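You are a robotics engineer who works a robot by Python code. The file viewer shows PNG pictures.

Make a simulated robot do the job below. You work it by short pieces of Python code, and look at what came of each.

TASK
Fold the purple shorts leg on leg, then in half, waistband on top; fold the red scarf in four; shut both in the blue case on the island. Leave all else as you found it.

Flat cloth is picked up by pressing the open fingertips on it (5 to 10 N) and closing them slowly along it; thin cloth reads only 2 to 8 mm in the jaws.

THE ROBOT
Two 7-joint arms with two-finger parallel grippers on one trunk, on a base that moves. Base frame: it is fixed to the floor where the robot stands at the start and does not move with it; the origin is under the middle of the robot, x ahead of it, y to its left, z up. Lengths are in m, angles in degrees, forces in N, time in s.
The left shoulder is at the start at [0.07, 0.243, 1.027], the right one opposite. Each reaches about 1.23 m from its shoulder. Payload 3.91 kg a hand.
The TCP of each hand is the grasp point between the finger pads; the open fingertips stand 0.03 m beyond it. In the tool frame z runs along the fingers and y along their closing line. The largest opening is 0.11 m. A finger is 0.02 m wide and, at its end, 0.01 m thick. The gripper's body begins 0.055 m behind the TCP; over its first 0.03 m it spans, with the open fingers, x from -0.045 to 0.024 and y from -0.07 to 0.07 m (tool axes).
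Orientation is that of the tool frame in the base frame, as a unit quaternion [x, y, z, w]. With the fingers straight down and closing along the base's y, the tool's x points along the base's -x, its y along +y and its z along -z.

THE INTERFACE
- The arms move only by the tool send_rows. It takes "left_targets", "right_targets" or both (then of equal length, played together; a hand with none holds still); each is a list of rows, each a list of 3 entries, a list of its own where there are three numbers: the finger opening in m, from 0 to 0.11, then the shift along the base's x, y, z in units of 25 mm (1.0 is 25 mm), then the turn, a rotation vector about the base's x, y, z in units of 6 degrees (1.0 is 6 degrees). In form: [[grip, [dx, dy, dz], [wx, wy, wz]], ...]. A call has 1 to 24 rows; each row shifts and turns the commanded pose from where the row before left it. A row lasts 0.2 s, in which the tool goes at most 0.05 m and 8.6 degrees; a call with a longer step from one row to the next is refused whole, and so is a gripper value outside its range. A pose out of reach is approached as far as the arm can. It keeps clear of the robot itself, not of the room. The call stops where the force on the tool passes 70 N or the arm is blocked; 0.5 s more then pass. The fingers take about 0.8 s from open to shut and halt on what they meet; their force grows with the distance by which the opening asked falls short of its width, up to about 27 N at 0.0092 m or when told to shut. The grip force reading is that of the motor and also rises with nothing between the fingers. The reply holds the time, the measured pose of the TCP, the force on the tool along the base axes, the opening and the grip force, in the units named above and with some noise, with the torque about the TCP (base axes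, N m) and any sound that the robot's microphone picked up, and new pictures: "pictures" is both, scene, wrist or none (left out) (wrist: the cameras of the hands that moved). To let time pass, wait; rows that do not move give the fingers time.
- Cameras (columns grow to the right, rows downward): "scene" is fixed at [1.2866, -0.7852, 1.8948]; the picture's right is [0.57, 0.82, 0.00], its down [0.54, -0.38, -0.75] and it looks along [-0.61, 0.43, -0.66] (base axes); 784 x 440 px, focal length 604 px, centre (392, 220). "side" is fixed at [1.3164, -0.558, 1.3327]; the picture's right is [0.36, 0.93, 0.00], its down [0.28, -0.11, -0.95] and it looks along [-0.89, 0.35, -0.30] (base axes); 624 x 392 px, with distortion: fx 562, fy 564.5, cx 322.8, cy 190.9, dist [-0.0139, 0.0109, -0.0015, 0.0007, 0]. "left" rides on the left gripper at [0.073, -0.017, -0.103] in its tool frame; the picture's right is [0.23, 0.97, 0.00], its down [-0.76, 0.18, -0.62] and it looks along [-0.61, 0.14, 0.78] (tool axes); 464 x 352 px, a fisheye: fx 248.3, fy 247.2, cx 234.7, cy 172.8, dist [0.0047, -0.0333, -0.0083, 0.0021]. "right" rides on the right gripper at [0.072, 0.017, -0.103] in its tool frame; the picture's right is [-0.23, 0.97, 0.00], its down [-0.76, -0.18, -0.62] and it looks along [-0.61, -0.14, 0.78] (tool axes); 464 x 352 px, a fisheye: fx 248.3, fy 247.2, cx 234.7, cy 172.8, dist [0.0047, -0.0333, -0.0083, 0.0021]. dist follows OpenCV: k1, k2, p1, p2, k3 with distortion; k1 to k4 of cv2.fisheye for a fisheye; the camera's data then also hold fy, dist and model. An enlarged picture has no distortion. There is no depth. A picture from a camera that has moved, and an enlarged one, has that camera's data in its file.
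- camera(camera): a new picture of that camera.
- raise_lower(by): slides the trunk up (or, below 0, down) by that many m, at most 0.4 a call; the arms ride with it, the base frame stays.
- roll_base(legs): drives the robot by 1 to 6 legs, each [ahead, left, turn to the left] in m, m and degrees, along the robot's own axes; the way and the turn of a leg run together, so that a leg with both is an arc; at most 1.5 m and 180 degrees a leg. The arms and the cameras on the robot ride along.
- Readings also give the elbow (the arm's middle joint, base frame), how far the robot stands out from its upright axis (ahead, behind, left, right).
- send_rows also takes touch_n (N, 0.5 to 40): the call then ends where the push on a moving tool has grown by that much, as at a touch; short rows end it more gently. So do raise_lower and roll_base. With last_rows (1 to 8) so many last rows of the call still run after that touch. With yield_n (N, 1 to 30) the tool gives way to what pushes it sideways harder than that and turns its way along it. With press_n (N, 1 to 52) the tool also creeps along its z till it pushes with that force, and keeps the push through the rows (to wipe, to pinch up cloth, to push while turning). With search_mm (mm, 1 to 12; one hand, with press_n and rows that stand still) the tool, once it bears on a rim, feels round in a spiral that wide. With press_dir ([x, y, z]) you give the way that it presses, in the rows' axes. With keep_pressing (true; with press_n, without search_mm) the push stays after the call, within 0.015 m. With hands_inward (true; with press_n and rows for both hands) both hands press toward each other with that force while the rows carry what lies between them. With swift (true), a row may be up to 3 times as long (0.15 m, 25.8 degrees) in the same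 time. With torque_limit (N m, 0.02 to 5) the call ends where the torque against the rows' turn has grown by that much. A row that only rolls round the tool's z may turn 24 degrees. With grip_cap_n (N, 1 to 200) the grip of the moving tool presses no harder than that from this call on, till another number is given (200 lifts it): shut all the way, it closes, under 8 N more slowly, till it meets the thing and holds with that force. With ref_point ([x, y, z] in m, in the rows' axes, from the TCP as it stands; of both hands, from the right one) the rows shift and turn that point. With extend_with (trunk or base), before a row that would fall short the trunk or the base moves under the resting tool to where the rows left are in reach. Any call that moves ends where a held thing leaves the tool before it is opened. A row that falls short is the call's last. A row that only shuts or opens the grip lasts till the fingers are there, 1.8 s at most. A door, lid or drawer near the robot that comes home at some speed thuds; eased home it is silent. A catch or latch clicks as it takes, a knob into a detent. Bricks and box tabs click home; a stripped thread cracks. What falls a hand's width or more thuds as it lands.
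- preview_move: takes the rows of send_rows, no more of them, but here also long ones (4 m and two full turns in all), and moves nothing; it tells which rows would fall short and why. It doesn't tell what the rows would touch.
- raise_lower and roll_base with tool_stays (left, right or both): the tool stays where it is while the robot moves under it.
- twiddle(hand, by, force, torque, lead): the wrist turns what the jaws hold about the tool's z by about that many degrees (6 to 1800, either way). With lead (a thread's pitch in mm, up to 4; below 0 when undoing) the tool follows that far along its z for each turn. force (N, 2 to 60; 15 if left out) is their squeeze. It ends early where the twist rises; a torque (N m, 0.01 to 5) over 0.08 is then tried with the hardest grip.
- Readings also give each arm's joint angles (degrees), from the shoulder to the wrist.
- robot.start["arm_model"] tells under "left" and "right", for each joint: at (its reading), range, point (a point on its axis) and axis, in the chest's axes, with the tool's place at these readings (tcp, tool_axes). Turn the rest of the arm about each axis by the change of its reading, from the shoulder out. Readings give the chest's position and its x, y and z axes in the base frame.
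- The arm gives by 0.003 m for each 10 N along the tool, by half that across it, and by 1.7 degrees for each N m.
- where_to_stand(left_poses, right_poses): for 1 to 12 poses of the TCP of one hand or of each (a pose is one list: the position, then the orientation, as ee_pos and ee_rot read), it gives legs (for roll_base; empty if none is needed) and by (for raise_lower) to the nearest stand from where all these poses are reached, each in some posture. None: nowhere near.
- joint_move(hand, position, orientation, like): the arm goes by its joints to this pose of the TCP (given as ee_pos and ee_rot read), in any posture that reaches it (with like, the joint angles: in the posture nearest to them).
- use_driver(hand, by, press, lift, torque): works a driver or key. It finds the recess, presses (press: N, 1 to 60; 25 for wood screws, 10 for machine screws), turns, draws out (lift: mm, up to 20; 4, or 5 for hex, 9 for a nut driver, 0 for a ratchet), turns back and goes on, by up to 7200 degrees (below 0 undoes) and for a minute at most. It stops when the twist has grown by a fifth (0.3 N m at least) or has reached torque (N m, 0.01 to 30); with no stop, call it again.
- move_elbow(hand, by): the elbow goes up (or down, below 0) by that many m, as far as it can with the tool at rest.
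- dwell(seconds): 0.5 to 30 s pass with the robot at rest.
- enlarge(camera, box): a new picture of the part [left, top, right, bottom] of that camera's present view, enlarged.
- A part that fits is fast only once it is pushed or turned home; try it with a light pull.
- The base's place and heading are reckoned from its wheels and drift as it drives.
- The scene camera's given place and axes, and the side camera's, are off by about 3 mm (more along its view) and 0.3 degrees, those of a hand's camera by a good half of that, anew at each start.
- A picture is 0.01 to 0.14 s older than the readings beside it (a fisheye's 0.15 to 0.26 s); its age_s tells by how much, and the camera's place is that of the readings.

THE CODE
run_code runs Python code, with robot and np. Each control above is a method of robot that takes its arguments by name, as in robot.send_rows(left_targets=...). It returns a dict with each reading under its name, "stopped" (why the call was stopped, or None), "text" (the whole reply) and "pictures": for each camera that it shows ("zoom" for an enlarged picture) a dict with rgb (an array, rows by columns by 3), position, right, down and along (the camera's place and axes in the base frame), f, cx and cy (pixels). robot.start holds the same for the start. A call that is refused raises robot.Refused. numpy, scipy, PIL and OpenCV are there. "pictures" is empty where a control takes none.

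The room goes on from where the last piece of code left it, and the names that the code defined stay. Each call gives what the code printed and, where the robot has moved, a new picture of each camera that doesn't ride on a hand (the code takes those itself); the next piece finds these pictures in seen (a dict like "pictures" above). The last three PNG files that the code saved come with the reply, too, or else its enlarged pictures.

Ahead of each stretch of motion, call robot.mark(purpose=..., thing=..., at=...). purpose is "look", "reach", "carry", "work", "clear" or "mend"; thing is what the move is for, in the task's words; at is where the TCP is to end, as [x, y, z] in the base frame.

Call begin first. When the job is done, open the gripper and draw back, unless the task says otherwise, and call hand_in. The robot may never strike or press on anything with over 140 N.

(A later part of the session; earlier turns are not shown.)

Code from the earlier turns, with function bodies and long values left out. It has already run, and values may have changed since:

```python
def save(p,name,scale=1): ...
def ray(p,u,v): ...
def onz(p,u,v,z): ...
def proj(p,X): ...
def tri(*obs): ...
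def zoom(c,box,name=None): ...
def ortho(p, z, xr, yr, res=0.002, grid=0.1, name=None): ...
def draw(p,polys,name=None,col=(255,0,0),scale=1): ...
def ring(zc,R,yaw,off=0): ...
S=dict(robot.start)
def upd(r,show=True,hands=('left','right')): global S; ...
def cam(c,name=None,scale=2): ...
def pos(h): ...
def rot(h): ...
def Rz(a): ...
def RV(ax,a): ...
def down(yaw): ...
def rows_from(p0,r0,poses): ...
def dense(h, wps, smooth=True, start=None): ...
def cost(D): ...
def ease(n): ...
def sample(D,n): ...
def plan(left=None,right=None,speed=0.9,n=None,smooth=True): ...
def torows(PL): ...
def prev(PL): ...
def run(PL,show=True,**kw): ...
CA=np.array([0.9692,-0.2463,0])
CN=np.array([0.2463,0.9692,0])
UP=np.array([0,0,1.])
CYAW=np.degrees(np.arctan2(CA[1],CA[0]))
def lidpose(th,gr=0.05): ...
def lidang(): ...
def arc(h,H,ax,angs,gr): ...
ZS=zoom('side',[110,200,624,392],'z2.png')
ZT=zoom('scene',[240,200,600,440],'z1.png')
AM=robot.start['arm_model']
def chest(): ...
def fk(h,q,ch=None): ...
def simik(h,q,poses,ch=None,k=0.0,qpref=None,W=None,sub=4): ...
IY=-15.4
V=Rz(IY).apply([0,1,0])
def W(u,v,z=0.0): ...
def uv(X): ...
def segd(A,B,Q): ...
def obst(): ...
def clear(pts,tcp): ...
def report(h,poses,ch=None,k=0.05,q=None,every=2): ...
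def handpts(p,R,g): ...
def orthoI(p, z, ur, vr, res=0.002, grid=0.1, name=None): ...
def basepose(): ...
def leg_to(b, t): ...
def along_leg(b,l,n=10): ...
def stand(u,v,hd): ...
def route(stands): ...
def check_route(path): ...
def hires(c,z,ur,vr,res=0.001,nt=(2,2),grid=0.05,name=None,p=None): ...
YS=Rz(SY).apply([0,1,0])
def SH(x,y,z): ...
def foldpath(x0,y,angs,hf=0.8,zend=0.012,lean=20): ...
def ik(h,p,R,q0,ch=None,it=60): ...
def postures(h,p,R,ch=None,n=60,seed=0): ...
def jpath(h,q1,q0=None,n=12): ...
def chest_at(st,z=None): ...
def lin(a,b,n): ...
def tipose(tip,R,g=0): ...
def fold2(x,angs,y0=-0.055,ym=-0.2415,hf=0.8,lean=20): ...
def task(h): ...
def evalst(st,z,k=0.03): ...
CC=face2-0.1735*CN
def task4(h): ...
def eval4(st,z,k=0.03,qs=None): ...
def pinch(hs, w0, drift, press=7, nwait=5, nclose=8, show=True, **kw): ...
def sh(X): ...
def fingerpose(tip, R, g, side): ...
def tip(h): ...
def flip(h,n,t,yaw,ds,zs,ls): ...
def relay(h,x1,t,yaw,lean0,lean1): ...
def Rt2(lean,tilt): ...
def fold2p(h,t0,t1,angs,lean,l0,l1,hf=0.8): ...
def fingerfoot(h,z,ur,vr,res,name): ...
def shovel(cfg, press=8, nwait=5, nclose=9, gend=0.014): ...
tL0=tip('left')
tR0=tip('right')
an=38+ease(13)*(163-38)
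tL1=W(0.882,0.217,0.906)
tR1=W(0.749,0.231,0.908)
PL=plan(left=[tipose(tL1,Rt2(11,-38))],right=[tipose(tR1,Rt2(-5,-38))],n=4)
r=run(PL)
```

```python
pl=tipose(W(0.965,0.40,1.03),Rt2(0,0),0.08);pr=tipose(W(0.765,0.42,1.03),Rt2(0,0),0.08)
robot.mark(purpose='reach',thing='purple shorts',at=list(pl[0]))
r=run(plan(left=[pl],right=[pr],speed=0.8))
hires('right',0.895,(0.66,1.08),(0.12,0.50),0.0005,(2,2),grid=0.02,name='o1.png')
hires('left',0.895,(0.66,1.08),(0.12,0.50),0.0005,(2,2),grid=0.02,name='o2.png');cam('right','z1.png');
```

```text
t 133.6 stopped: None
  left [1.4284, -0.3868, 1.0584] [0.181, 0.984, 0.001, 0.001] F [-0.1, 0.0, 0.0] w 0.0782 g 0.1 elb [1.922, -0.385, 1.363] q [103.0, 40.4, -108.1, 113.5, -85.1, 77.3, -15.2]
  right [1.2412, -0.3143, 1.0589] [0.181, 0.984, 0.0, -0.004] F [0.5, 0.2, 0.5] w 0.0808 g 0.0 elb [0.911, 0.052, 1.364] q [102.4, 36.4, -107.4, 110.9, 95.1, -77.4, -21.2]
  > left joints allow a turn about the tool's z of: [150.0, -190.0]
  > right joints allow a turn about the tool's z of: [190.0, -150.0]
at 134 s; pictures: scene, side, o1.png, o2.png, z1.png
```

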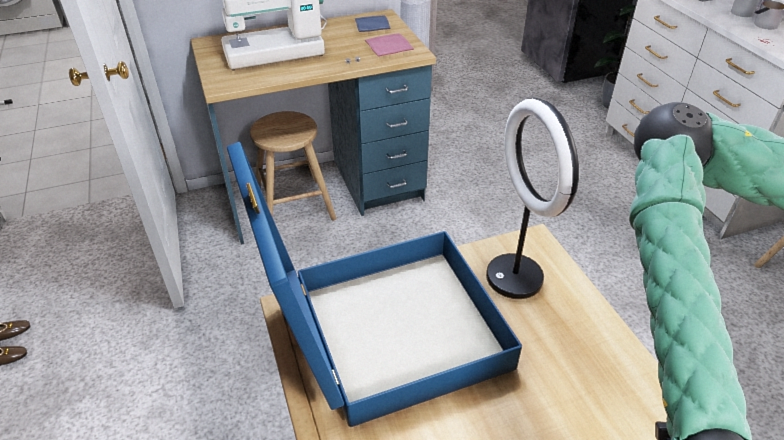

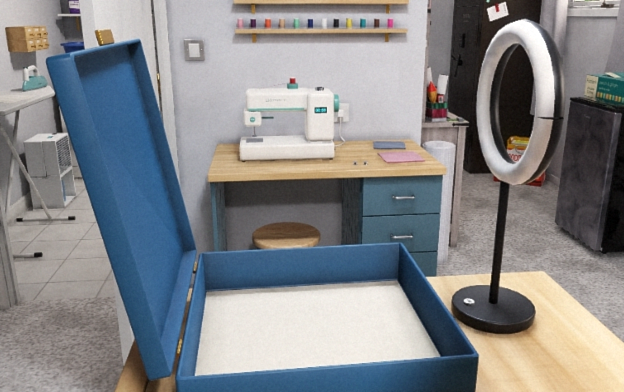

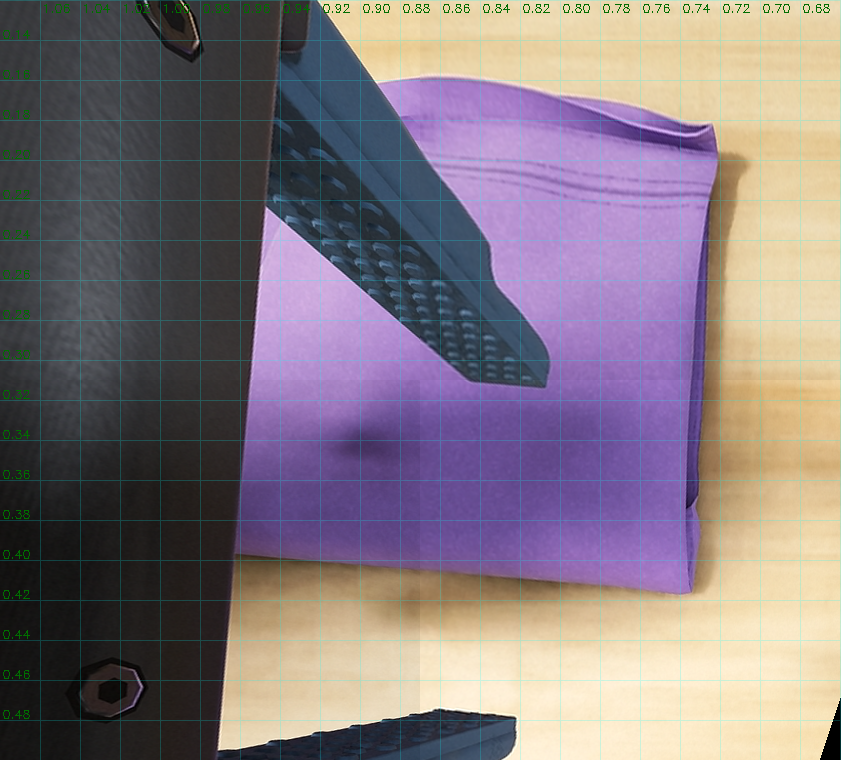

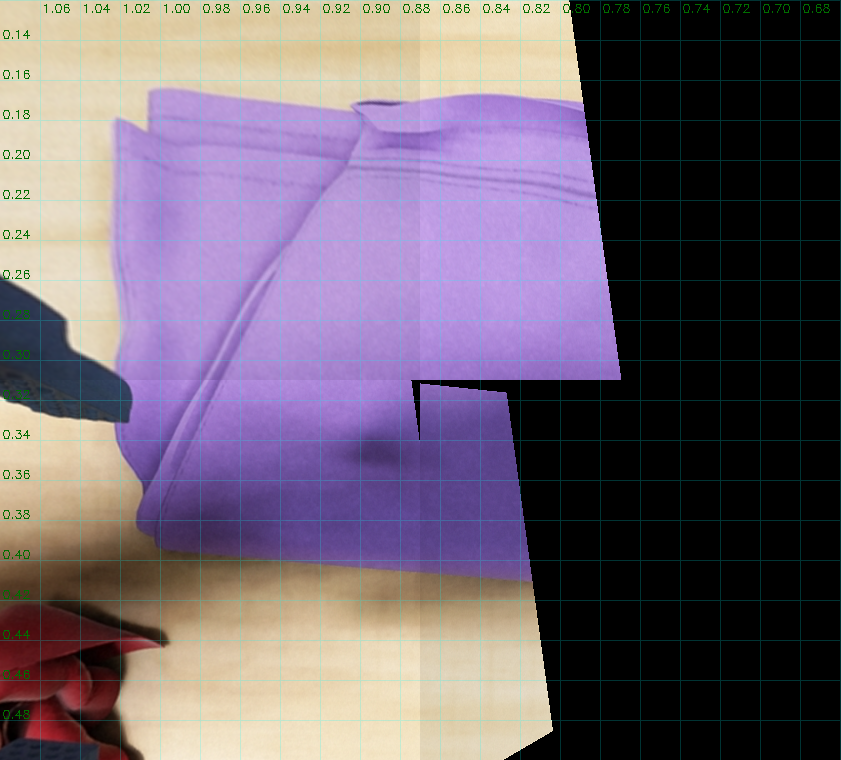

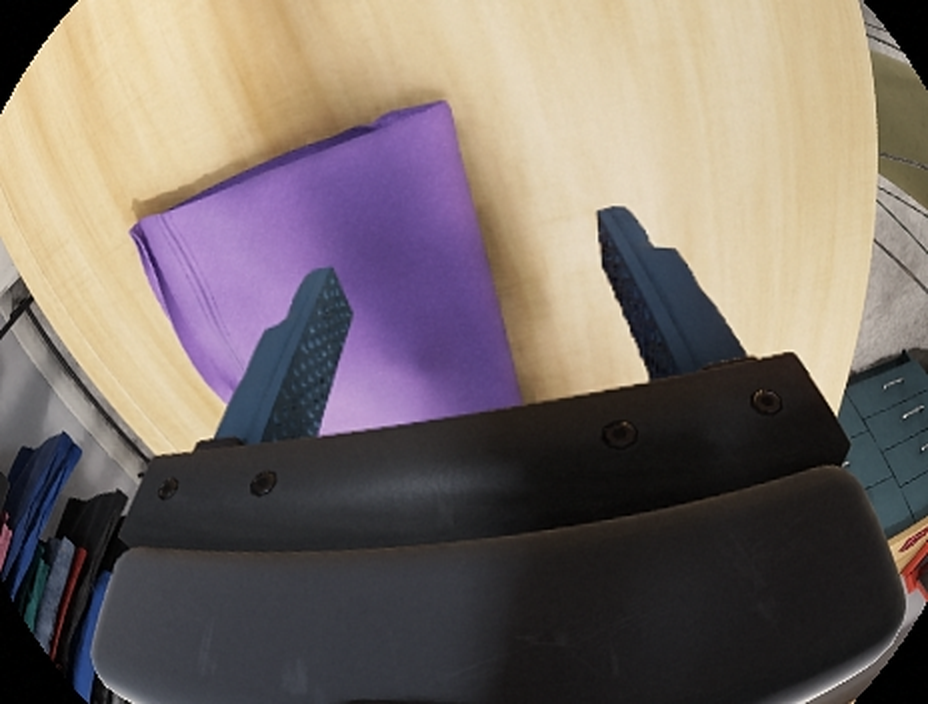

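```python
def swivel(h,q,ch,zt,marg=8):
    q=np.array(q,float);lo,hi=np.array(AM[h]['range']).T;p,R,_,_=fk(h,q,ch)
    for _ in range(200):
        pp,RR,pts,ax=fk(h,q,ch)
        if abs(pts[3][2]-zt)<0.01: break
        J=np.vstack([np.cross(ax,pp-pts).T,ax.T]);nv=np.linalg.svd(J)[2][-1]
        dz=(np.cross(ax[:3],pts[3]-pts[:3])[:,2]*nv[:3]).sum()
        q2=q+nv*np.sign(dz*(zt-pts[3][2]))*2;q2,_=ik(h,p,R,q2,ch)
        if q2 is None or min((q2-lo).min(),(hi-q2).min())<marg: break
        q=q2
    return q
def Rc(lean): return RV(CN,lean)*down(CYAW-90)
def task4(h):
    n=-0.073 if h=='left' else 0.117
    c=lambda a,z:CC+a*CA+n*CN+z*UP
    K=[tipose(c(0.30,1.22),Rc(15)),tipose(c(0.05,1.21),Rc(30)),tipose(c(-0.095,1.19),Rc(35)),tipose(c(-0.095,1.10),Rc(35)),tipose(c(0.02,1.025),Rc(30)),tipose(c(0.10,0.915),Rc(12))]
    return [K[0]]+sum([lin(a,b,4) for a,b in zip(K[:-1],K[1:])],[])
def eval4(st,z,ez,k=0.0):
    ch=chest_at(st,z);res=[]
    for h,q0 in(('right',[105,30,-100,100,85,-85,60]),('left',[100,30,-90,80,-80,90,-110])):
        T=task4(h);q,_=ik(h,T[0][0],T[0][1],q0,ch)
        if q is None: res.append((h,'no'));continue
        if h=='right': q=swivel(h,q,ch,ez,15)
        o=simik(h,q,T,ch,k,sub=2);lo,hi=np.array(AM[h]['range']).T
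        m=np.array([np.minimum(x[0]-lo,hi-x[0]) for x in o])
        cl=[clear(x[1],x[2])['ring'] for x in o]
        res.append((h[0],'err',float(round(max(x[3] for x in o),3)),'ring',float(min(cl)),int(np.argmin(cl)),'marg',m.min(0).round().astype(int).tolist())+((uv(o[0][1][3]).round(2).tolist(),uv(o[-1][1][3]).round(2).tolist()) if h=='right' else ()))
    return res
for s_ in[(0.85,1.08,-120),(0.90,1.06,-135),(0.80,1.08,-130),(0.95,1.05,-140)]:
    for z in(1.38,1.48):
        for ez in(z+0.15,z+0.35):
            print(s_,z,round(ez,2),eval4(stand(*s_),z,ez))
```

```text
(0.85, 1.08, -120) 1.38 1.53 [('r', 'err', 0.0, 'ring', -0.052, 19, 'marg', [61, 43, 26, 46, 70, 26, 128], [0.23, 0.77, 1.52], [0.17, 0.81, 1.35]), ('l', 'err', 0.03, 'ring', 0.194, 12, 'marg', [76, 9, 57, 9, 54, 37, 40])]
(0.85, 1.08, -120) 1.38 1.73 [('r', 'err', 0.0, 'ring', -0.03, 20, 'marg', [43, 33, 3, 46, 50, 48, 134], [0.33, 0.77, 1.68], [0.21, 0.76, 1.44]), ('l', 'err', 0.03, 'ring', 0.194, 12, 'marg', [76, 9, 57, 9, 54, 37, 40])]
(0.85, 1.08, -120) 1.48 1.63 [('r', 'err', 0.0, 'ring', -0.036, 20, 'marg', [61, 39, 14, 46, 70, 38, 126], [0.25, 0.75, 1.62], [0.2, 0.77, 1.43]), ('l', 'err', 0.041, 'ring', 0.213, 13, 'marg', [81, 10, 54, 8, 71, 43, 36])]
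(0.85, 1.08, -120) 1.48 1.83 [('r', 'err', 0.0, 'ring', -0.021, 20, 'marg', [51, 32, 3, 46, 59, 51, 128], [0.31, 0.74, 1.71], [0.22, 0.75, 1.46]), ('l', 'err', 0.041, 'ring', 0.213, 13, 'marg', [81, 10, 54, 8, 71, 43, 36])]
(0.9, 1.06, -135) 1.38 1.53 [('r', 'err', 0.0, 'ring', -0.03, 12, 'marg', [63, 29, 29, 54, 70, 28, 137], [0.29, 0.82, 1.52], [0.25, 0.84, 1.33]), ('l', 'err', 0.0, 'ring', 0.238, 12, 'marg', [75, 31, 51, 28, 74, 37, 55])]
(0.9, 1.06, -135) 1.38 1.73 [('r', 'err', 0.0, 'ring', 0.002, 20, 'marg', [42, 18, 3, 54, 42, 53, 145], [0.42, 0.81, 1.69], [0.3, 0.79, 1.43]), ('l', 'err', 0.0, 'ring', 0.238, 12, 'marg', [75, 31, 51, 28, 74, 37, 55])]
(0.9, 1.06, -135) 1.48 1.63 [('r', 'err', 0.0, 'ring', -0.005, 20, 'marg', [62, 26, 16, 54, 68, 41, 135], [0.32, 0.8, 1.63], [0.29, 0.81, 1.4]), ('l', 'err', 0.0, 'ring', 0.222, 12, 'marg', [81, 25, 51, 16, 74, 44, 46])]
(0.9, 1.06, -135) 1.48 1.83 [('r', 'err', 0.0, 'ring', 0.007, 20, 'marg', [51, 18, 3, 54, 52, 55, 139], [0.39, 0.78, 1.72], [0.31, 0.78, 1.44]), ('l', 'err', 0.0, 'ring', 0.222, 12, 'marg', [81, 25, 51, 16, 74, 44, 46])]
(0.8, 1.08, -130) 1.38 1.53 [('r', 'err', 0.0, 'ring', -0.055, 19, 'marg', [62, 27, 28, 53, 69, 26, 128], [0.23, 0.77, 1.52], [0.16, 0.81, 1.34]), ('l', 'err', 0.0, 'ring', 0.251, 12, 'marg', [75, 38, 50, 45, 73, 37, 61])]
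(0.8, 1.08, -130) 1.38 1.73 [('r', 'err', 0.0, 'ring', -0.026, 20, 'marg', [40, 15, 3, 53, 40, 52, 138], [0.37, 0.78, 1.7], [0.22, 0.76, 1.45]), ('l', 'err', 0.0, 'ring', 0.251, 12, 'marg', [75, 38, 50, 45, 73, 37, 61])]
(0.8, 1.08, -130) 1.48 1.63 [('r', 'err', 0.0, 'ring', -0.039, 20, 'marg', [62, 24, 15, 53, 68, 38, 126], [0.25, 0.75, 1.62], [0.2, 0.78, 1.41]), ('l', 'err', 0.0, 'ring', 0.246, 12, 'marg', [81, 36, 50, 40, 72, 44, 56])]
(0.8, 1.08, -130) 1.48 1.83 [('r', 'err', 0.0, 'ring', -0.021, 20, 'marg', [49, 15, 3, 53, 50, 54, 131], [0.34, 0.74, 1.73], [0.23, 0.75, 1.46]), ('l', 'err', 0.0, 'ring', 0.246, 12, 'marg', [81, 36, 50, 40, 72, 44, 56])]
(0.95, 1.05, -140) 1.38 1.53 [('r', 'err', 0.0, 'ring', -0.021, 12, 'marg', [63, 26, 28, 53, 70, 30, 143], [0.34, 0.84, 1.53], [0.31, 0.85, 1.32]), ('l', 'err', 0.0, 'ring', 0.23, 12, 'marg', [75, 30, 51, 20, 74, 38, 52])]
(0.95, 1.05, -140) 1.38 1.73 [('r', 'err', 0.0, 'ring', 0.009, 12, 'marg', [43, 16, 3, 53, 42, 54, 151], [0.46, 0.82, 1.68], [0.35, 0.8, 1.41]), ('l', 'err', 0.0, 'ring', 0.23, 12, 'marg', [75, 30, 51, 20, 74, 38, 52])]
(0.95, 1.05, -140) 1.48 1.63 [('r', 'err', 0.0, 'ring', 0.001, 12, 'marg', [63, 23, 17, 49, 68, 41, 141], [0.36, 0.82, 1.62], [0.35, 0.82, 1.39]), ('l', 'err', 0.007, 'ring', 0.213, 12, 'marg', [80, 24, 52, 7, 74, 44, 42])]
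(0.95, 1.05, -140) 1.48 1.83 [('r', 'err', 0.0, 'ring', 0.016, 12, 'marg', [51, 15, 3, 49, 50, 56, 145], [0.44, 0.79, 1.71], [0.37, 0.79, 1.43]), ('l', 'err', 0.007, 'ring', 0.213, 12, 'marg', [80, 24, 52, 7, 74, 44, 42])]
at 134 s; pictures: none, as the robot has not moved
```

```python
def Rh(lean): return RV(CA,-lean)*down(CYAW)
def task5(h):
    a=0.073 if h=='left' else -0.117
    c=lambda n,z:CC+a*CA+n*CN+z*UP
    K=[tipose(c(0.0,1.30),Rh(10)),tipose(c(-0.10,1.19),Rh(25)),tipose(c(-0.11,1.10),Rh(25)),tipose(c(0.0,1.025),Rh(15)),tipose(c(0.085,0.915),Rh(0))]
    return [K[0]]+sum([lin(a_,b,4) for a_,b in zip(K[:-1],K[1:])],[])
def eval5(st,z,k=0.0):
    ch=chest_at(st,z);res=[]
    for h in('right','left'):
        T=task5(h);q,_=ik(h,T[0][0],T[0][1],S[h+'_joint angles'],ch)
        if q is None: res.append((h,'no'));continue
        o=simik(h,q,T,ch,k,sub=2);lo,hi=np.array(AM[h]['range']).T
        m=np.array([np.minimum(x[0]-lo,hi-x[0]) for x in o])
        cl=[clear(x[1],x[2])['ring'] for x in o];ld=[clear(x[1],x[2])['lid'] for x in o]
        res.append((h[0],'err',float(round(max(x[3] for x in o),3)),'ring',float(min(cl)),int(np.argmin(cl)),'lid',float(min(ld)),'marg',int(m.min()),uv(o[0][1][3]).round(2).tolist(),uv(o[-1][1][3]).round(2).tolist()))
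    return res
for s_ in[(0.16,1.06,-90),(0.16,1.11,-90),(0.13,1.06,-90),(0.20,1.06,-90)]:
    for z in(1.28,1.40):
        print(s_,z,eval5(stand(*s_),z))
```

```text
(0.16, 1.06, -90) 1.28 [('r', 'err', 0.0, 'ring', 0.104, 16, 'lid', 0.096, 'marg', 27, [-0.36, 0.56, 1.48], [-0.37, 0.53, 1.31]), ('l', 'err', 0.0, 'ring', 0.118, 16, 'lid', 0.096, 'marg', 26, [0.69, 0.56, 1.48], [0.7, 0.52, 1.3])]
(0.16, 1.06, -90) 1.4 [('r', 'err', 0.0, 'ring', 0.104, 16, 'lid', 0.096, 'marg', 31, [-0.37, 0.55, 1.55], [-0.35, 0.52, 1.36]), ('l', 'err', 0.0, 'ring', 0.118, 16, 'lid', 0.096, 'marg', 31, [0.7, 0.55, 1.55], [0.68, 0.51, 1.36])]
(0.16, 1.11, -90) 1.28 [('r', 'err', 0.0, 'ring', 0.094, 16, 'lid', 0.096, 'marg', 27, [-0.33, 0.6, 1.48], [-0.35, 0.57, 1.3]), ('l', 'err', 0.0, 'ring', 0.112, 16, 'lid', 0.096, 'marg', 26, [0.67, 0.6, 1.48], [0.68, 0.56, 1.3])]
(0.16, 1.11, -90) 1.4 [('r', 'err', 0.0, 'ring', 0.093, 16, 'lid', 0.096, 'marg', 32, [-0.35, 0.58, 1.54], [-0.33, 0.56, 1.36]), ('l', 'err', 0.0, 'ring', 0.111, 16, 'lid', 0.096, 'marg', 32, [0.68, 0.58, 1.54], [0.66, 0.55, 1.35])]
(0.13, 1.06, -90) 1.28 [('r', 'err', 0.0, 'ring', 0.108, 16, 'lid', 0.096, 'marg', 27, [-0.36, 0.55, 1.48], [-0.37, 0.51, 1.31]), ('l', 'err', 0.0, 'ring', 0.116, 16, 'lid', 0.096, 'marg', 26, [0.68, 0.57, 1.48], [0.69, 0.54, 1.3])]
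(0.13, 1.06, -90) 1.4 [('r', 'err', 0.0, 'ring', 0.107, 16, 'lid', 0.096, 'marg', 31, [-0.37, 0.54, 1.55], [-0.35, 0.5, 1.36]), ('l', 'err', 0.0, 'ring', 0.115, 16, 'lid', 0.096, 'marg', 30, [0.69, 0.56, 1.54], [0.67, 0.53, 1.36])]
(0.2, 1.06, -90) 1.28 [('r', 'err', 0.0, 'ring', 0.099, 16, 'lid', 0.096, 'marg', 26, [-0.35, 0.58, 1.48], [-0.36, 0.55, 1.31]), ('l', 'err', 0.0, 'ring', 0.121, 16, 'lid', 0.096, 'marg', 26, [0.7, 0.55, 1.48], [0.71, 0.5, 1.3])]
(0.2, 1.06, -90) 1.4 [('r', 'err', 0.0, 'ring', 0.099, 16, 'lid', 0.096, 'marg', 31, [-0.36, 0.57, 1.55], [-0.34, 0.53, 1.36]), ('l', 'err', 0.0, 'ring', 0.12, 16, 'lid', 0.096, 'marg', 31, [0.71, 0.53, 1.55], [0.69, 0.49, 1.35])]
at 134 s; pictures: none, as the robot has not moved
```

```python
g3=0.064
iL=W(0.963,0.339);iR=W(0.779,0.356)
wl=[fingerpose(iL+0.94*UP,Rt2(0,9),g3,-1),fingerpose(iL+0.904*UP,Rt2(0,9),g3,-1)];wr=[fingerpose(iR+0.94*UP,Rt2(0,9),g3,-1),fingerpose(iR+0.904*UP,Rt2(0,9),g3,-1)]
robot.mark(purpose='reach',thing='purple shorts',at=list(wl[-1][0]))
r=run(plan(left=wl,right=wr,speed=0.6,smooth=0.3))
fingerfoot('left',0.895,(0.88,1.04),(0.29,0.45),0.0003,'o1.png');fingerfoot('right',0.895,(0.70,0.86),(0.31,0.47),0.0003,'o2.png')
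```

```text
t 135.4 stopped: None
  left [1.4236, -0.4089, 0.9291] [0.179, 0.981, -0.079, -0.017] F [-0.1, -0.3, -0.2] w 0.0642 g 0.0 elb [1.908, -0.394, 1.301] q [95.1, 39.1, -113.7, 112.2, -104.6, 67.4, -9.3]
  right [1.2498, -0.3448, 0.9287] [0.179, 0.981, -0.079, -0.012] F [0.1, 0.3, 0.2] w 0.0638 g 0.1 elb [0.926, 0.019, 1.301] q [94.7, 32.9, -112.9, 108.5, 77.2, -66.4, -14.7]
  > left joints allow a turn about the tool's z of: [160.0, -190.0]
  > right joints allow a turn about the tool's z of: [190.0, -150.0]
at 135 s; pictures: scene, side, o1.png, o2.png
```

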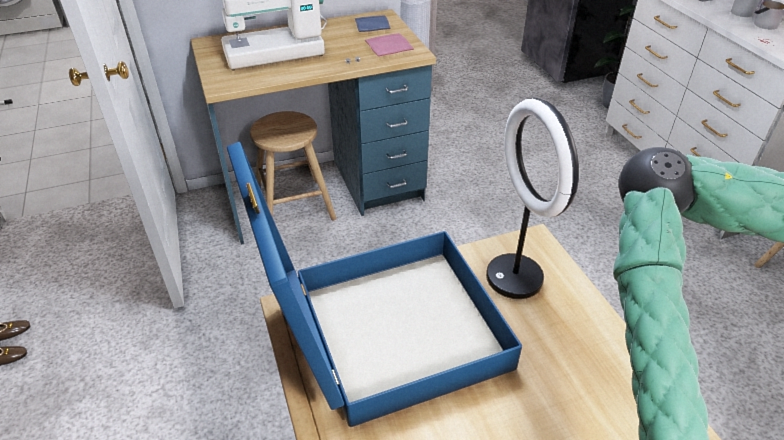

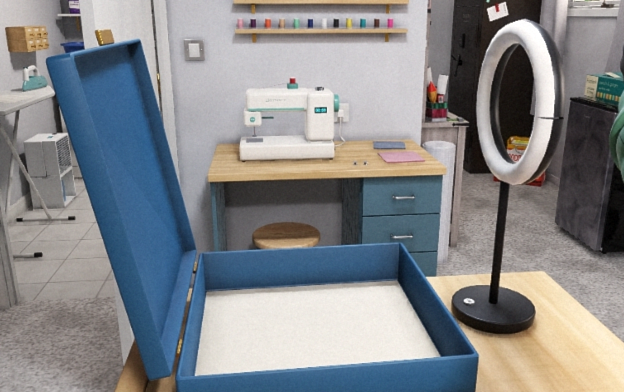

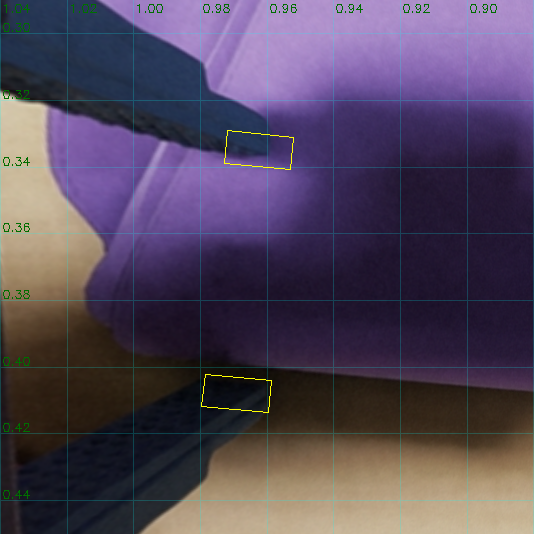

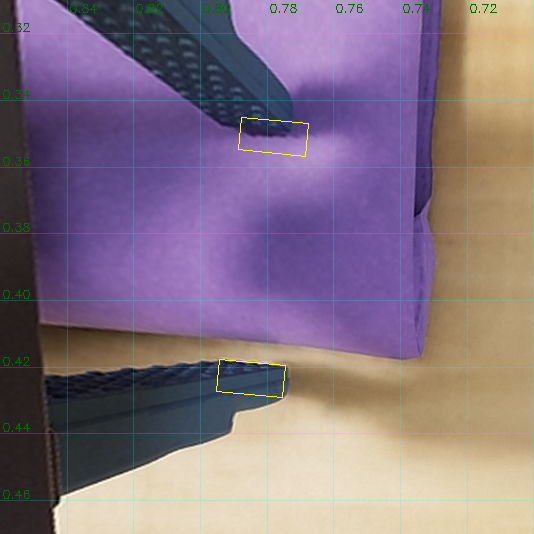

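```python
robot.mark(purpose='reach',thing='purple shorts',at=list(pos('left')-0.025*V-0.01*UP))
r=shovel({'left':(lambda t:Rt2(0,t),g3,9,0.010,-1,13),'right':(lambda t:Rt2(0,t),g3,9,0.010,-1,13)},press=8,nclose=10,gend=0.016)
print(uv(tip('left')),uv(tip('right')))
zoom('left',[150,60,330,220],'z1.png');zoom('right',[140,60,320,220],'z2.png');
```

```text
t 139.1 stopped: None
  left [1.4143, -0.4319, 0.9149] [0.178, 0.977, -0.114, -0.022] F [-0.4, 3.0, 7.8] w 0.0155 g 27.0 elb [1.8991, -0.396, 1.29] q [93.7, 38.2, -113.8, 109.6, -109.3, 65.8, -8.7]
  right [1.2426, -0.3675, 0.9206] [0.179, 0.977, -0.117, -0.018] F [2.4, 0.5, 9.3] w 0.0108 g 27.3 elb [0.93, 0.0131, 1.292] q [93.6, 32.2, -112.8, 106.4, 72.3, -64.6, -13.9]
  > left joints allow a turn about the tool's z of: [170.0, -190.0]
  > right joints allow a turn about the tool's z of: [230.0, -160.0]
[0.9628 0.3447 0.8857] [0.7804 0.3611 0.8914]
at 139 s; pictures: scene, side, z1.png, z2.png
```

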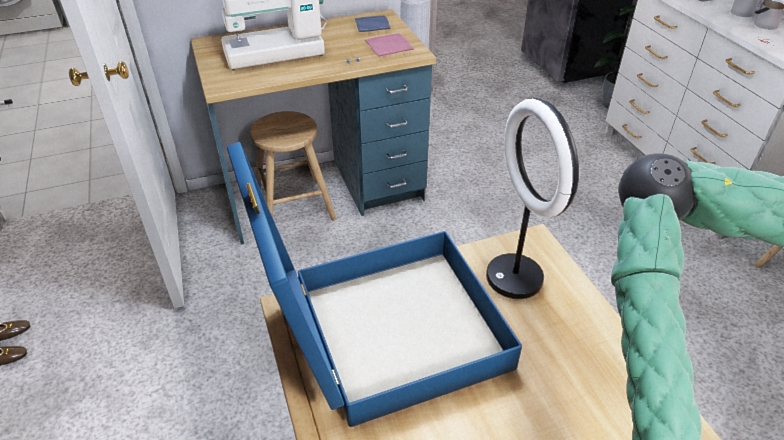

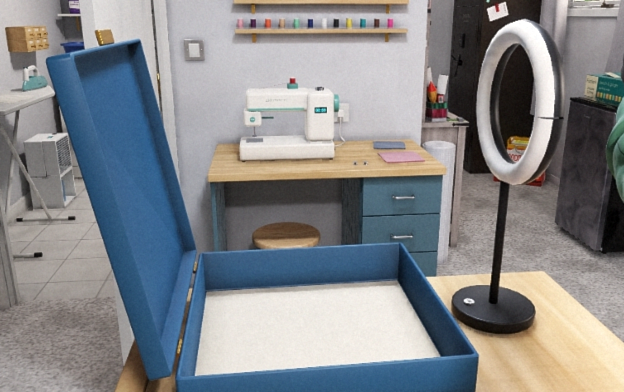

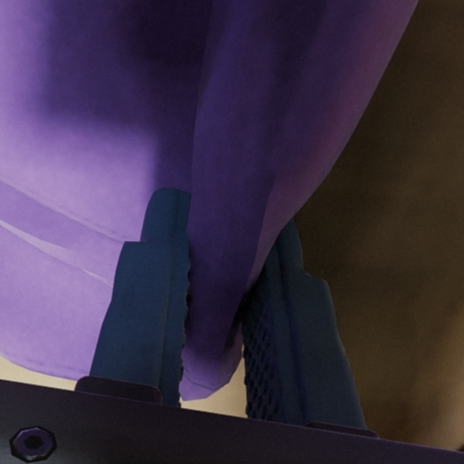

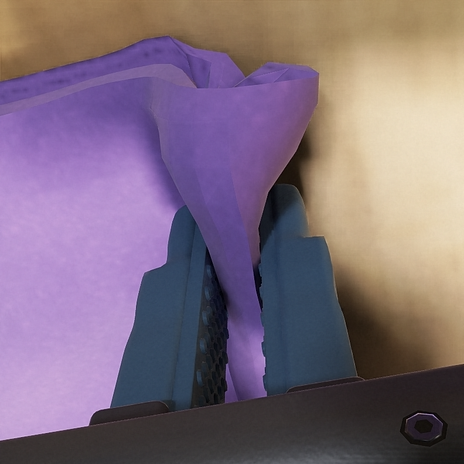

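```python
tL0=tip('left');tR0=tip('right')
def peel(t0): return [tipose(t0-0.008*YS+0.05*UP,Rt2(0,12)),tipose(t0-0.06*YS+0.14*UP,Rt2(0,8)),tipose(t0-0.12*YS+0.20*UP,Rt2(0,4)),tipose(W(*uv(t0-0.12*YS)[:2],1.16),Rt2(0,2))]
PL=plan(left=peel(tL0),right=peel(tR0),speed=0.6,smooth=0.4)
robot.mark(purpose='carry',thing='purple shorts',at=list(PL['left'][-1][0]))
r=run(PL)
cam('left','z1.png');cam('right','z2.png');
```

```text
t 142.2 stopped: None
  left [1.3697, -0.5509, 1.1867] [0.177, 0.984, -0.017, -0.002] F [-0.7, 0.2, -1.6] w 0.0124 g 26.9 elb [1.858, -0.387, 1.403] q [106.6, 33.2, -102.6, 88.2, -78.3, 85.8, -32.6]
  right [1.1976, -0.486, 1.1866] [0.18, 0.984, -0.015, -0.003] F [0.9, 0.1, -1.2] w 0.009 g 22.8 elb [0.977, -0.02, 1.404] q [105.6, 25.7, -101.6, 83.4, 102.6, -85.6, -37.9]
  > left joints allow a turn about the tool's z of: [130.0, -210.0]
  > right joints allow a turn about the tool's z of: [230.0, -130.0]
at 143 s; pictures: scene, side, z1.png, z2.png
```

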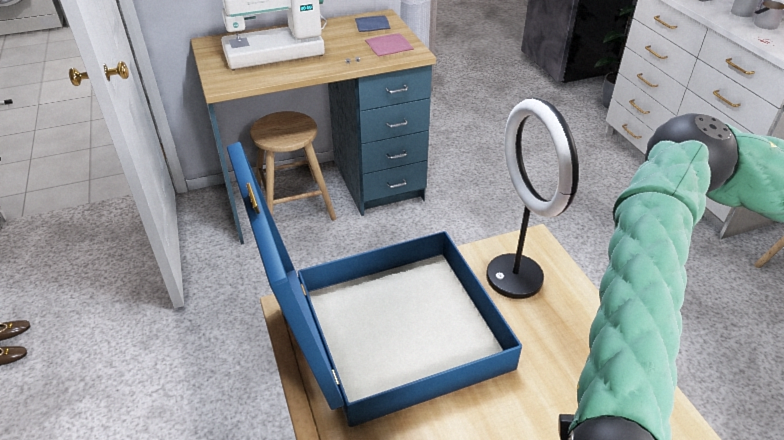

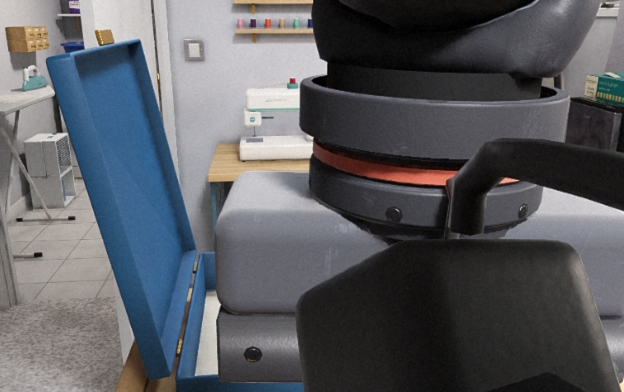

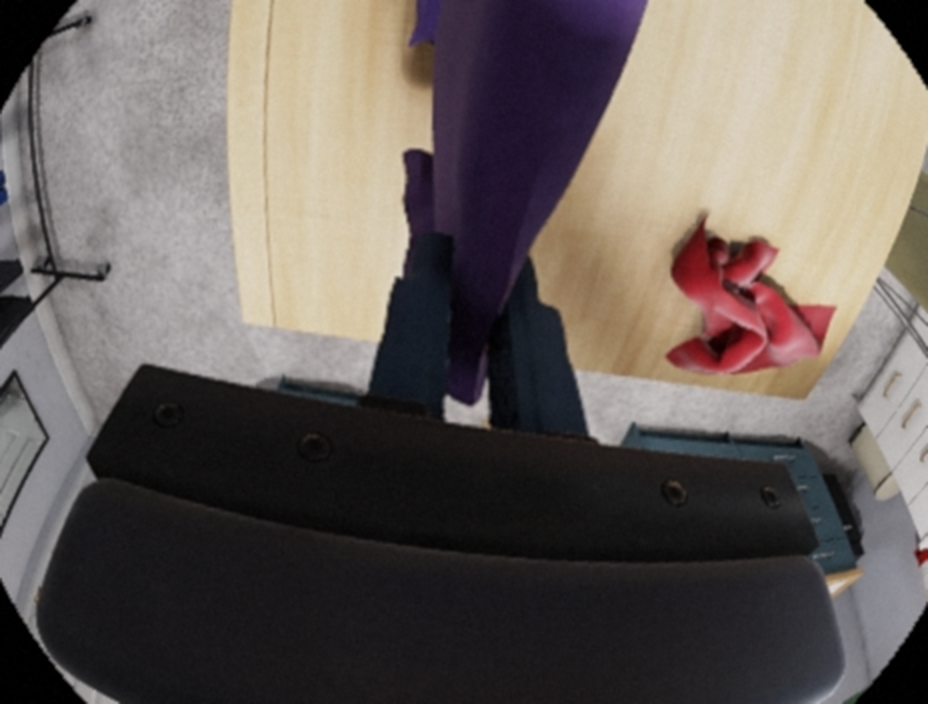

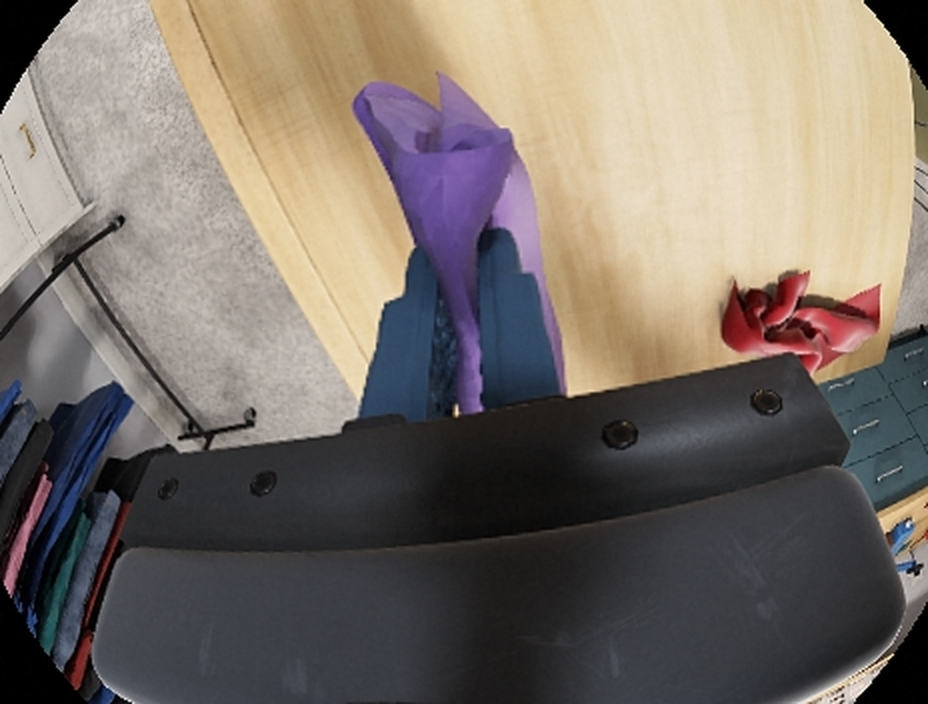

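```python
robot.mark(purpose='carry',thing='purple shorts',at=list(pos('left')+0.13*UP))
r=upd(robot.raise_lower(by=0.13))
legs,path=route([stand(0.155,1.125,-90)]);legs=[[float(x) for x in l] for l in legs];print(legs);check_route(path)
```

```text
t 145.6 stopped: None
  left [1.3695, -0.5516, 1.3159] [0.176, 0.984, -0.017, -0.002] F [-0.9, -0.1, -1.2] w 0.0124 g 26.8 elb [1.858, -0.387, 1.533] q [106.6, 33.3, -102.6, 88.4, -78.4, 85.8, -32.5]
  right [1.1976, -0.4863, 1.3163] [0.18, 0.984, -0.015, -0.003] F [0.8, 0.3, -1.1] w 0.009 g 22.6 elb [0.977, -0.019, 1.535] q [105.7, 25.8, -101.8, 83.6, 102.7, -85.5, -37.8]
[[0.0526, -0.8015, 9.0]]
[0.8  1.13] -97 gap 0.12 [np.float64(0.459), np.float64(0.18)] elbows [[1.24, 0.53], [0.29, 0.62]]
[0.64 1.13] -95 gap 0.12 [np.float64(0.352), np.float64(0.146)] elbows [[1.1, 0.55], [0.15, 0.61]]
[0.48 1.14] -94 gap 0.13 [np.float64(0.261), np.float64(0.148)] elbows [[0.96, 0.57], [0.0, 0.6]]
[0.32 1.13] -92 gap 0.12 [np.float64(0.203), np.float64(0.184)] elbows [[0.82, 0.58], [-0.14, 0.58]]
[0.16 1.12] -90 gap 0.12 [np.float64(0.192), np.float64(0.184)] elbows [[0.67, 0.59], [-0.28, 0.56]]
at 146 s; pictures: scene, side
```

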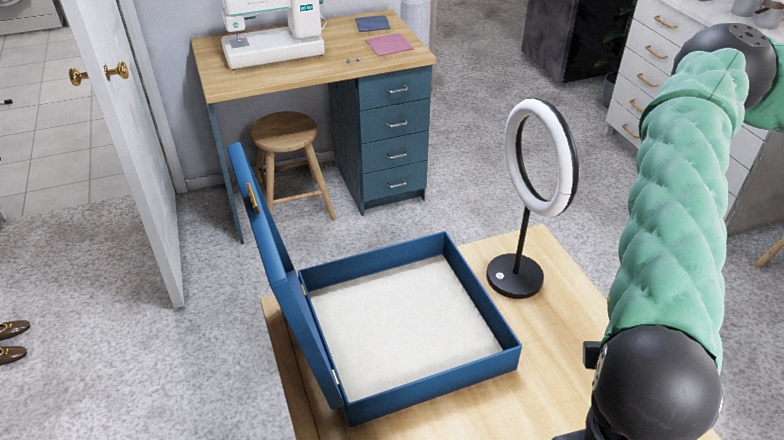

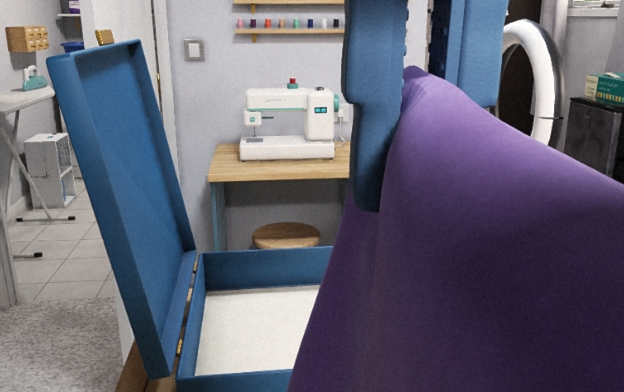

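```python
robot.mark(purpose='carry',thing='purple shorts',at=list(W(0.29,0.235,1.316)))
r=upd(robot.roll_base(legs=legs));print(uv([*r['robot x, y, heading'][:2],0]),r['robot x, y, heading'][2]-IY,uv(tip('left')),uv(tip('right')))
RC_=cam('right','z1.png');LC_=cam('left','z2.png')
```

```text
t 151.7 stopped: None
  left [0.6939, -0.3479, 1.3167] [0.096, 0.995, -0.017, -0.001] F [-1.0, 0.3, -1.5] w 0.0125 g 26.7 elb [1.15, -0.107, 1.533] q [106.6, 33.3, -102.6, 88.5, -78.4, 85.8, -32.4]
  right [0.5132, -0.3116, 1.3165] [0.1, 0.995, -0.015, -0.001] F [1.0, 0.6, -1.1] w 0.009 g 22.3 elb [0.22, 0.113, 1.535] q [105.7, 25.9, -101.7, 83.7, 102.7, -85.5, -37.6]
[0.1135 1.1121 0.    ] -89.69999999999999 [0.2468 0.2403 1.2867] [0.0629 0.2274 1.2865]
at 152 s; pictures: scene, side, z1.png, z2.png
```

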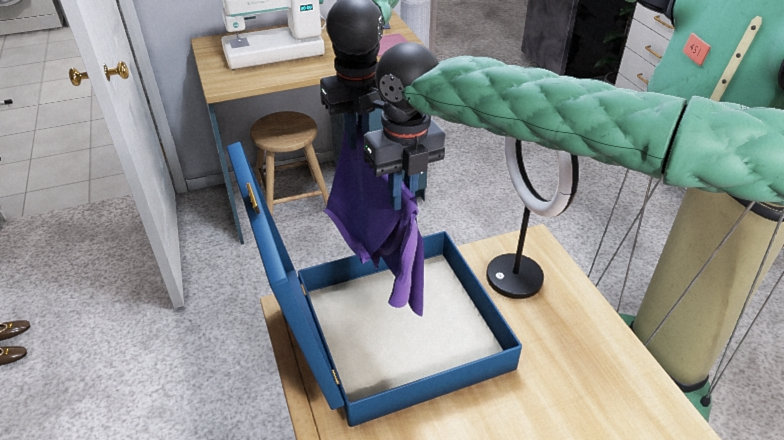

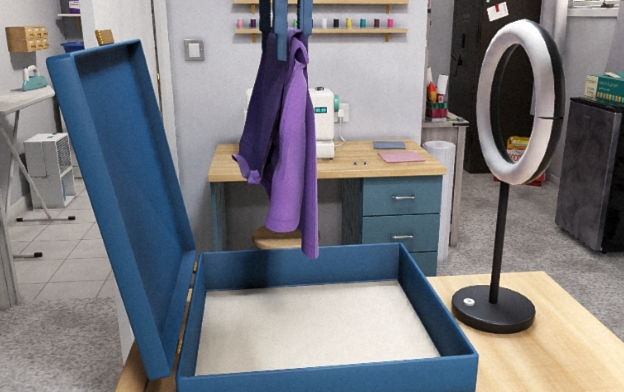

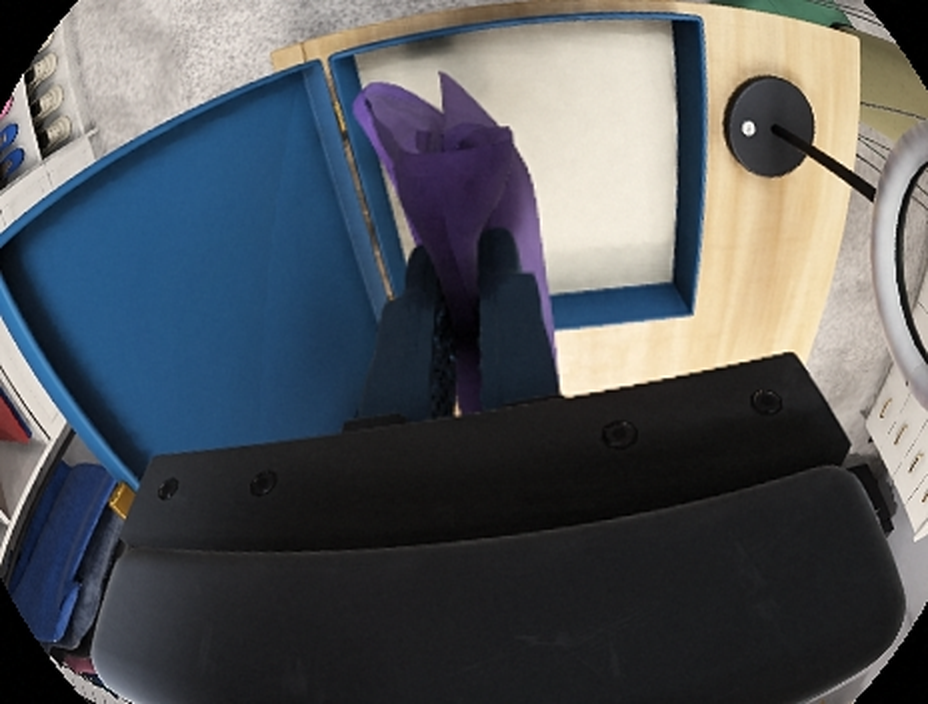

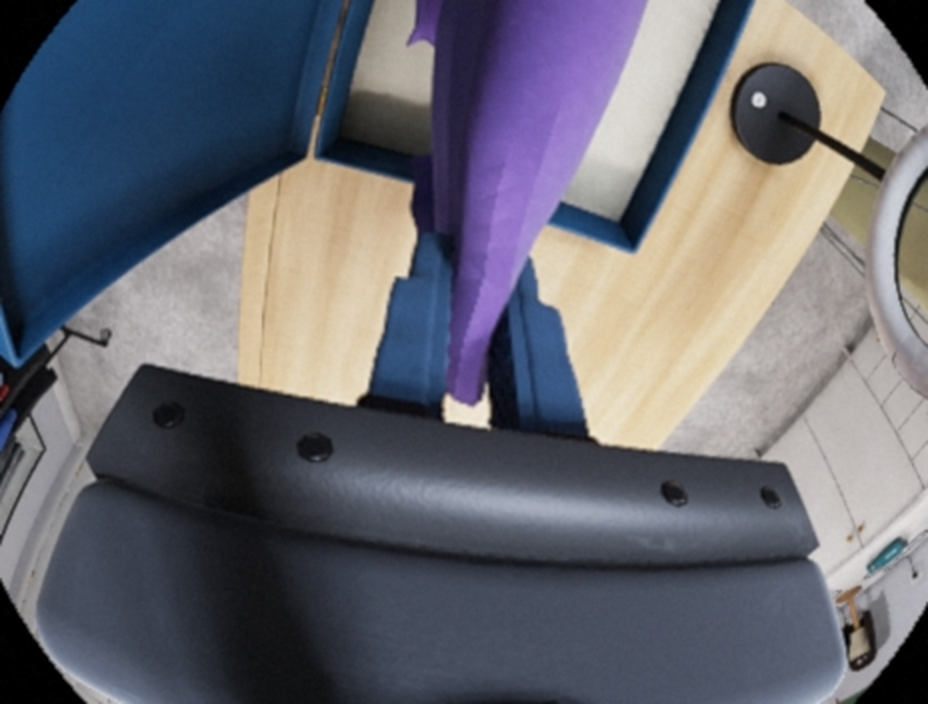

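```python
def cc(X,C=None): d=np.array(X)-(CC if C is None else C);return np.array([d@CA,d@CN,X[2]]).round(4)
print('rim true',[cc(tri((ZT,*a),(ZS,*b))[0]) for a,b in[((437,57),(355,206)),((579,266),(447,339)),((170,129),(108,219)),((259,375),(81,369))]])
for p,pts in((RC_,[(703,15),(694,316),(329,56)]),(LC_,[(634,252),(314,157)])):
    print([cc(onz(p,u/2-0.25,v/2-0.25,0.956)) for u,v in pts])
Y1=zoom('scene',[290,110,470,330],'z1.png');Y2=zoom('side',[190,10,370,270],'z2.png')
print(cc(tip('left')),cc(tip('right')))
```

```text
rim true [array([-0.1718,  0.1694,  0.9536]), array([0.1773, 0.1686, 0.9616]), array([-0.1653, -0.1776,  0.956 ]), array([ 0.1769, -0.1748,  0.9568])]
[array([-0.1848,  0.181 ,  0.956 ]), array([0.1648, 0.1743, 0.956 ]), array([-0.1892, -0.1674,  0.956 ])]
[array([0.1666, 0.173 , 0.956 ]), array([ 0.162 , -0.1725,  0.956 ])]
[ 0.0592 -0.0297  1.2867] [-0.1249 -0.0389  1.2865]
at 152 s; pictures: z1.png, z2.png
```

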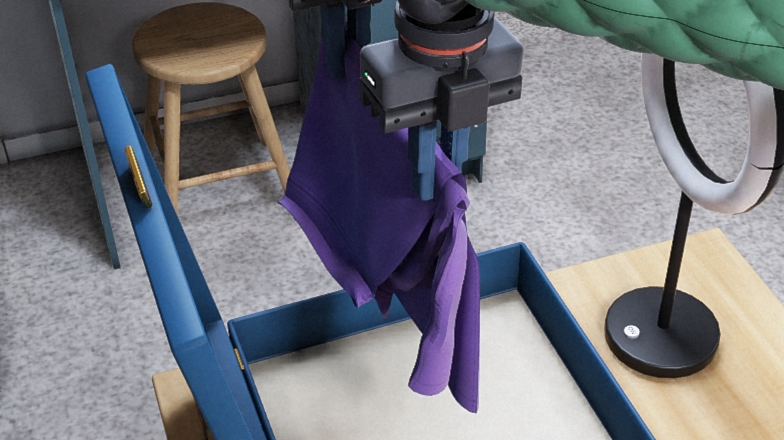

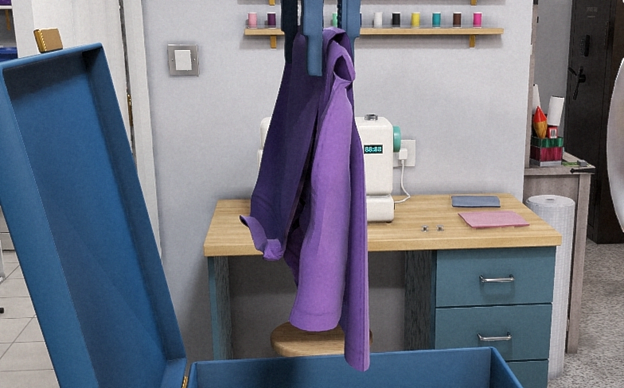

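```python
for nm,a,b in[('low hem outer',(477,412),(365,371)),('top hem outer',(425,394),(315,331)),('waist centre',(279,202),(240,217)),('waist corner',(358,306),(272,260)),('L finger -n',(426,199),(315,76))]:
    X,e=tri((Y1,*a),(Y2,*b));print(nm,cc(X),e)
print('L finger by arm',cc(pos('left')+rot('left').apply([0.0,-0.011,0.03])))
```

```text
low hem outer [ 0.1238 -0.0154  1.0659] [0.0005, 0.0005]
top hem outer [ 0.1088 -0.0555  1.0932] [0.0039, 0.0039]
waist centre [-0.1404 -0.1153  1.1261] [0.0003, 0.0003]
waist corner [ 0.0185 -0.0857  1.125 ] [0.0028, 0.0028]
L finger -n [ 0.0774 -0.0466  1.2838] [0.0005, 0.0005]
L finger by arm [ 0.0598 -0.0407  1.2871]
at 152 s; pictures: none, as the robot has not moved
```

```python
off=-0.014*CA+0.003*CN;CO=CC+off
OB={k:(Q+off,r_) for k,(Q,r_) in obst().items()}
aL=cc(tip('left'),CO)[0];aR=cc(tip('right'),CO)[0];print(aL,aR)
def cp(a,n,z,l,g=0): return tipose(CO+a*CA+n*CN+z*UP,Rh(l),g)
seq=[(-0.10,1.21,14),(-0.122,1.12,20),(-0.098,1.085,20),(-0.035,1.04,20),(0.03,0.985,19),(0.085,0.917,18)]
aL,aR=0.075,-0.109
PL=plan(left=[cp(aL,*s) for s in seq],right=[cp(aR,*s) for s in seq],speed=0.55,smooth=0.3);prev(PL)
report('left',PL['left'],k=0,every=4);report('right',PL['right'],k=0,every=4)
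PL=plan(left=[cp(aL,*s) for s in seq[:2]],right=[cp(aR,*s) for s in seq[:2]],speed=0.6,smooth=0.4)
robot.mark(purpose='carry',thing='purple shorts',at=list(cp(aL,*seq[-1])[0]))
r=run(PL)
Y1=zoom('scene',[280,200,500,420],'z1.png');Y2=zoom('side',[150,130,420,392],'z2.png')
```

```text
0.0732 -0.1109
n 20 every row is in reach
0 [ 106.   32. -103.   87.  -80.   85.  -33.] elb [0.62 0.58 1.52] err 0.0 0.0 {'ring': np.float64(0.256), 'lid': np.float64(0.17)}
4 [ 101.   31. -106.   85.  -92.   72.  -35.] elb [0.61 0.56 1.48] err 0.0 0.0 {'ring': np.float64(0.239), 'lid': np.float64(0.108)}
8 [  96.   31. -109.   86. -102.   63.  -29.] elb [0.61 0.56 1.44] err 0.0 0.0 {'ring': np.float64(0.198), 'lid': np.float64(0.09)}
12 [  94.   35. -112.   97. -110.   62.  -19.] elb [0.64 0.58 1.42] err 0.0 0.0 {'ring': np.float64(0.137), 'lid': np.float64(0.155)}
16 [  90.   37. -115.  104. -118.   61.  -10.] elb [0.66 0.59 1.38] err 0.0 0.0 {'ring': np.float64(0.08), 'lid': np.float64(0.213)}
19 [  86.   37. -117.  107. -122.   60.   -6.] elb [0.66 0.59 1.36] err 0.0 0.0 {'ring': np.float64(0.057), 'lid': np.float64(0.238)}
0 [ 105.   26. -102.   83.  101.  -84.  -38.] elb [-0.33  0.55  1.53] err 0.0 0.0 {'ring': np.float64(0.259), 'lid': np.float64(0.162)}
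4 [ 101.   25. -106.   82.   88.  -71.  -33.] elb [-0.32  0.54  1.49] err 0.0 0.0 {'ring': np.float64(0.223), 'lid': np.float64(0.107)}
8 [  96.   25. -110.   83.   79.  -63.  -27.] elb [-0.32  0.53  1.44] err 0.0 0.0 {'ring': np.float64(0.183), 'lid': np.float64(0.092)}
12 [  94.   28. -113.   94.   71.  -61.  -16.] elb [-0.35  0.54  1.42] err 0.0 0.0 {'ring': np.float64(0.125), 'lid': np.float64(0.156)}
16 [  90.   29. -116.  102.   63.  -60.   -7.] elb [-0.36  0.55  1.39] err 0.0 0.0 {'ring': np.float64(0.07), 'lid': np.float64(0.213)}
19 [  87.   29. -117.  104.   59.  -60.   -3.] elb [-0.36  0.55  1.36] err 0.0 0.0 {'ring': np.float64(0.046), 'lid': np.float64(0.238)}
t 154.4 stopped: None
  left [0.6766, -0.4254, 1.1477] [0.122, 0.977, -0.172, -0.022] F [-0.7, -0.4, -1.7] w 0.0126 g 27.1 elb [1.13, -0.125, 1.455] q [97.2, 31.5, -108.5, 85.5, -100.8, 64.1, -30.6]
  right [0.4976, -0.3804, 1.1479] [0.121, 0.977, -0.172, -0.022] F [1.0, 0.4, -1.0] w 0.0089 g 22.5 elb [0.229, 0.09, 1.458] q [97.2, 24.1, -108.7, 82.2, 80.2, -64.4, -28.8]
  > left joints allow a turn about the tool's z of: [140.0, -210.0]
  > right joints allow a turn about the tool's z of: [200.0, -140.0]
at 155 s; pictures: scene, side, z1.png, z2.png
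```

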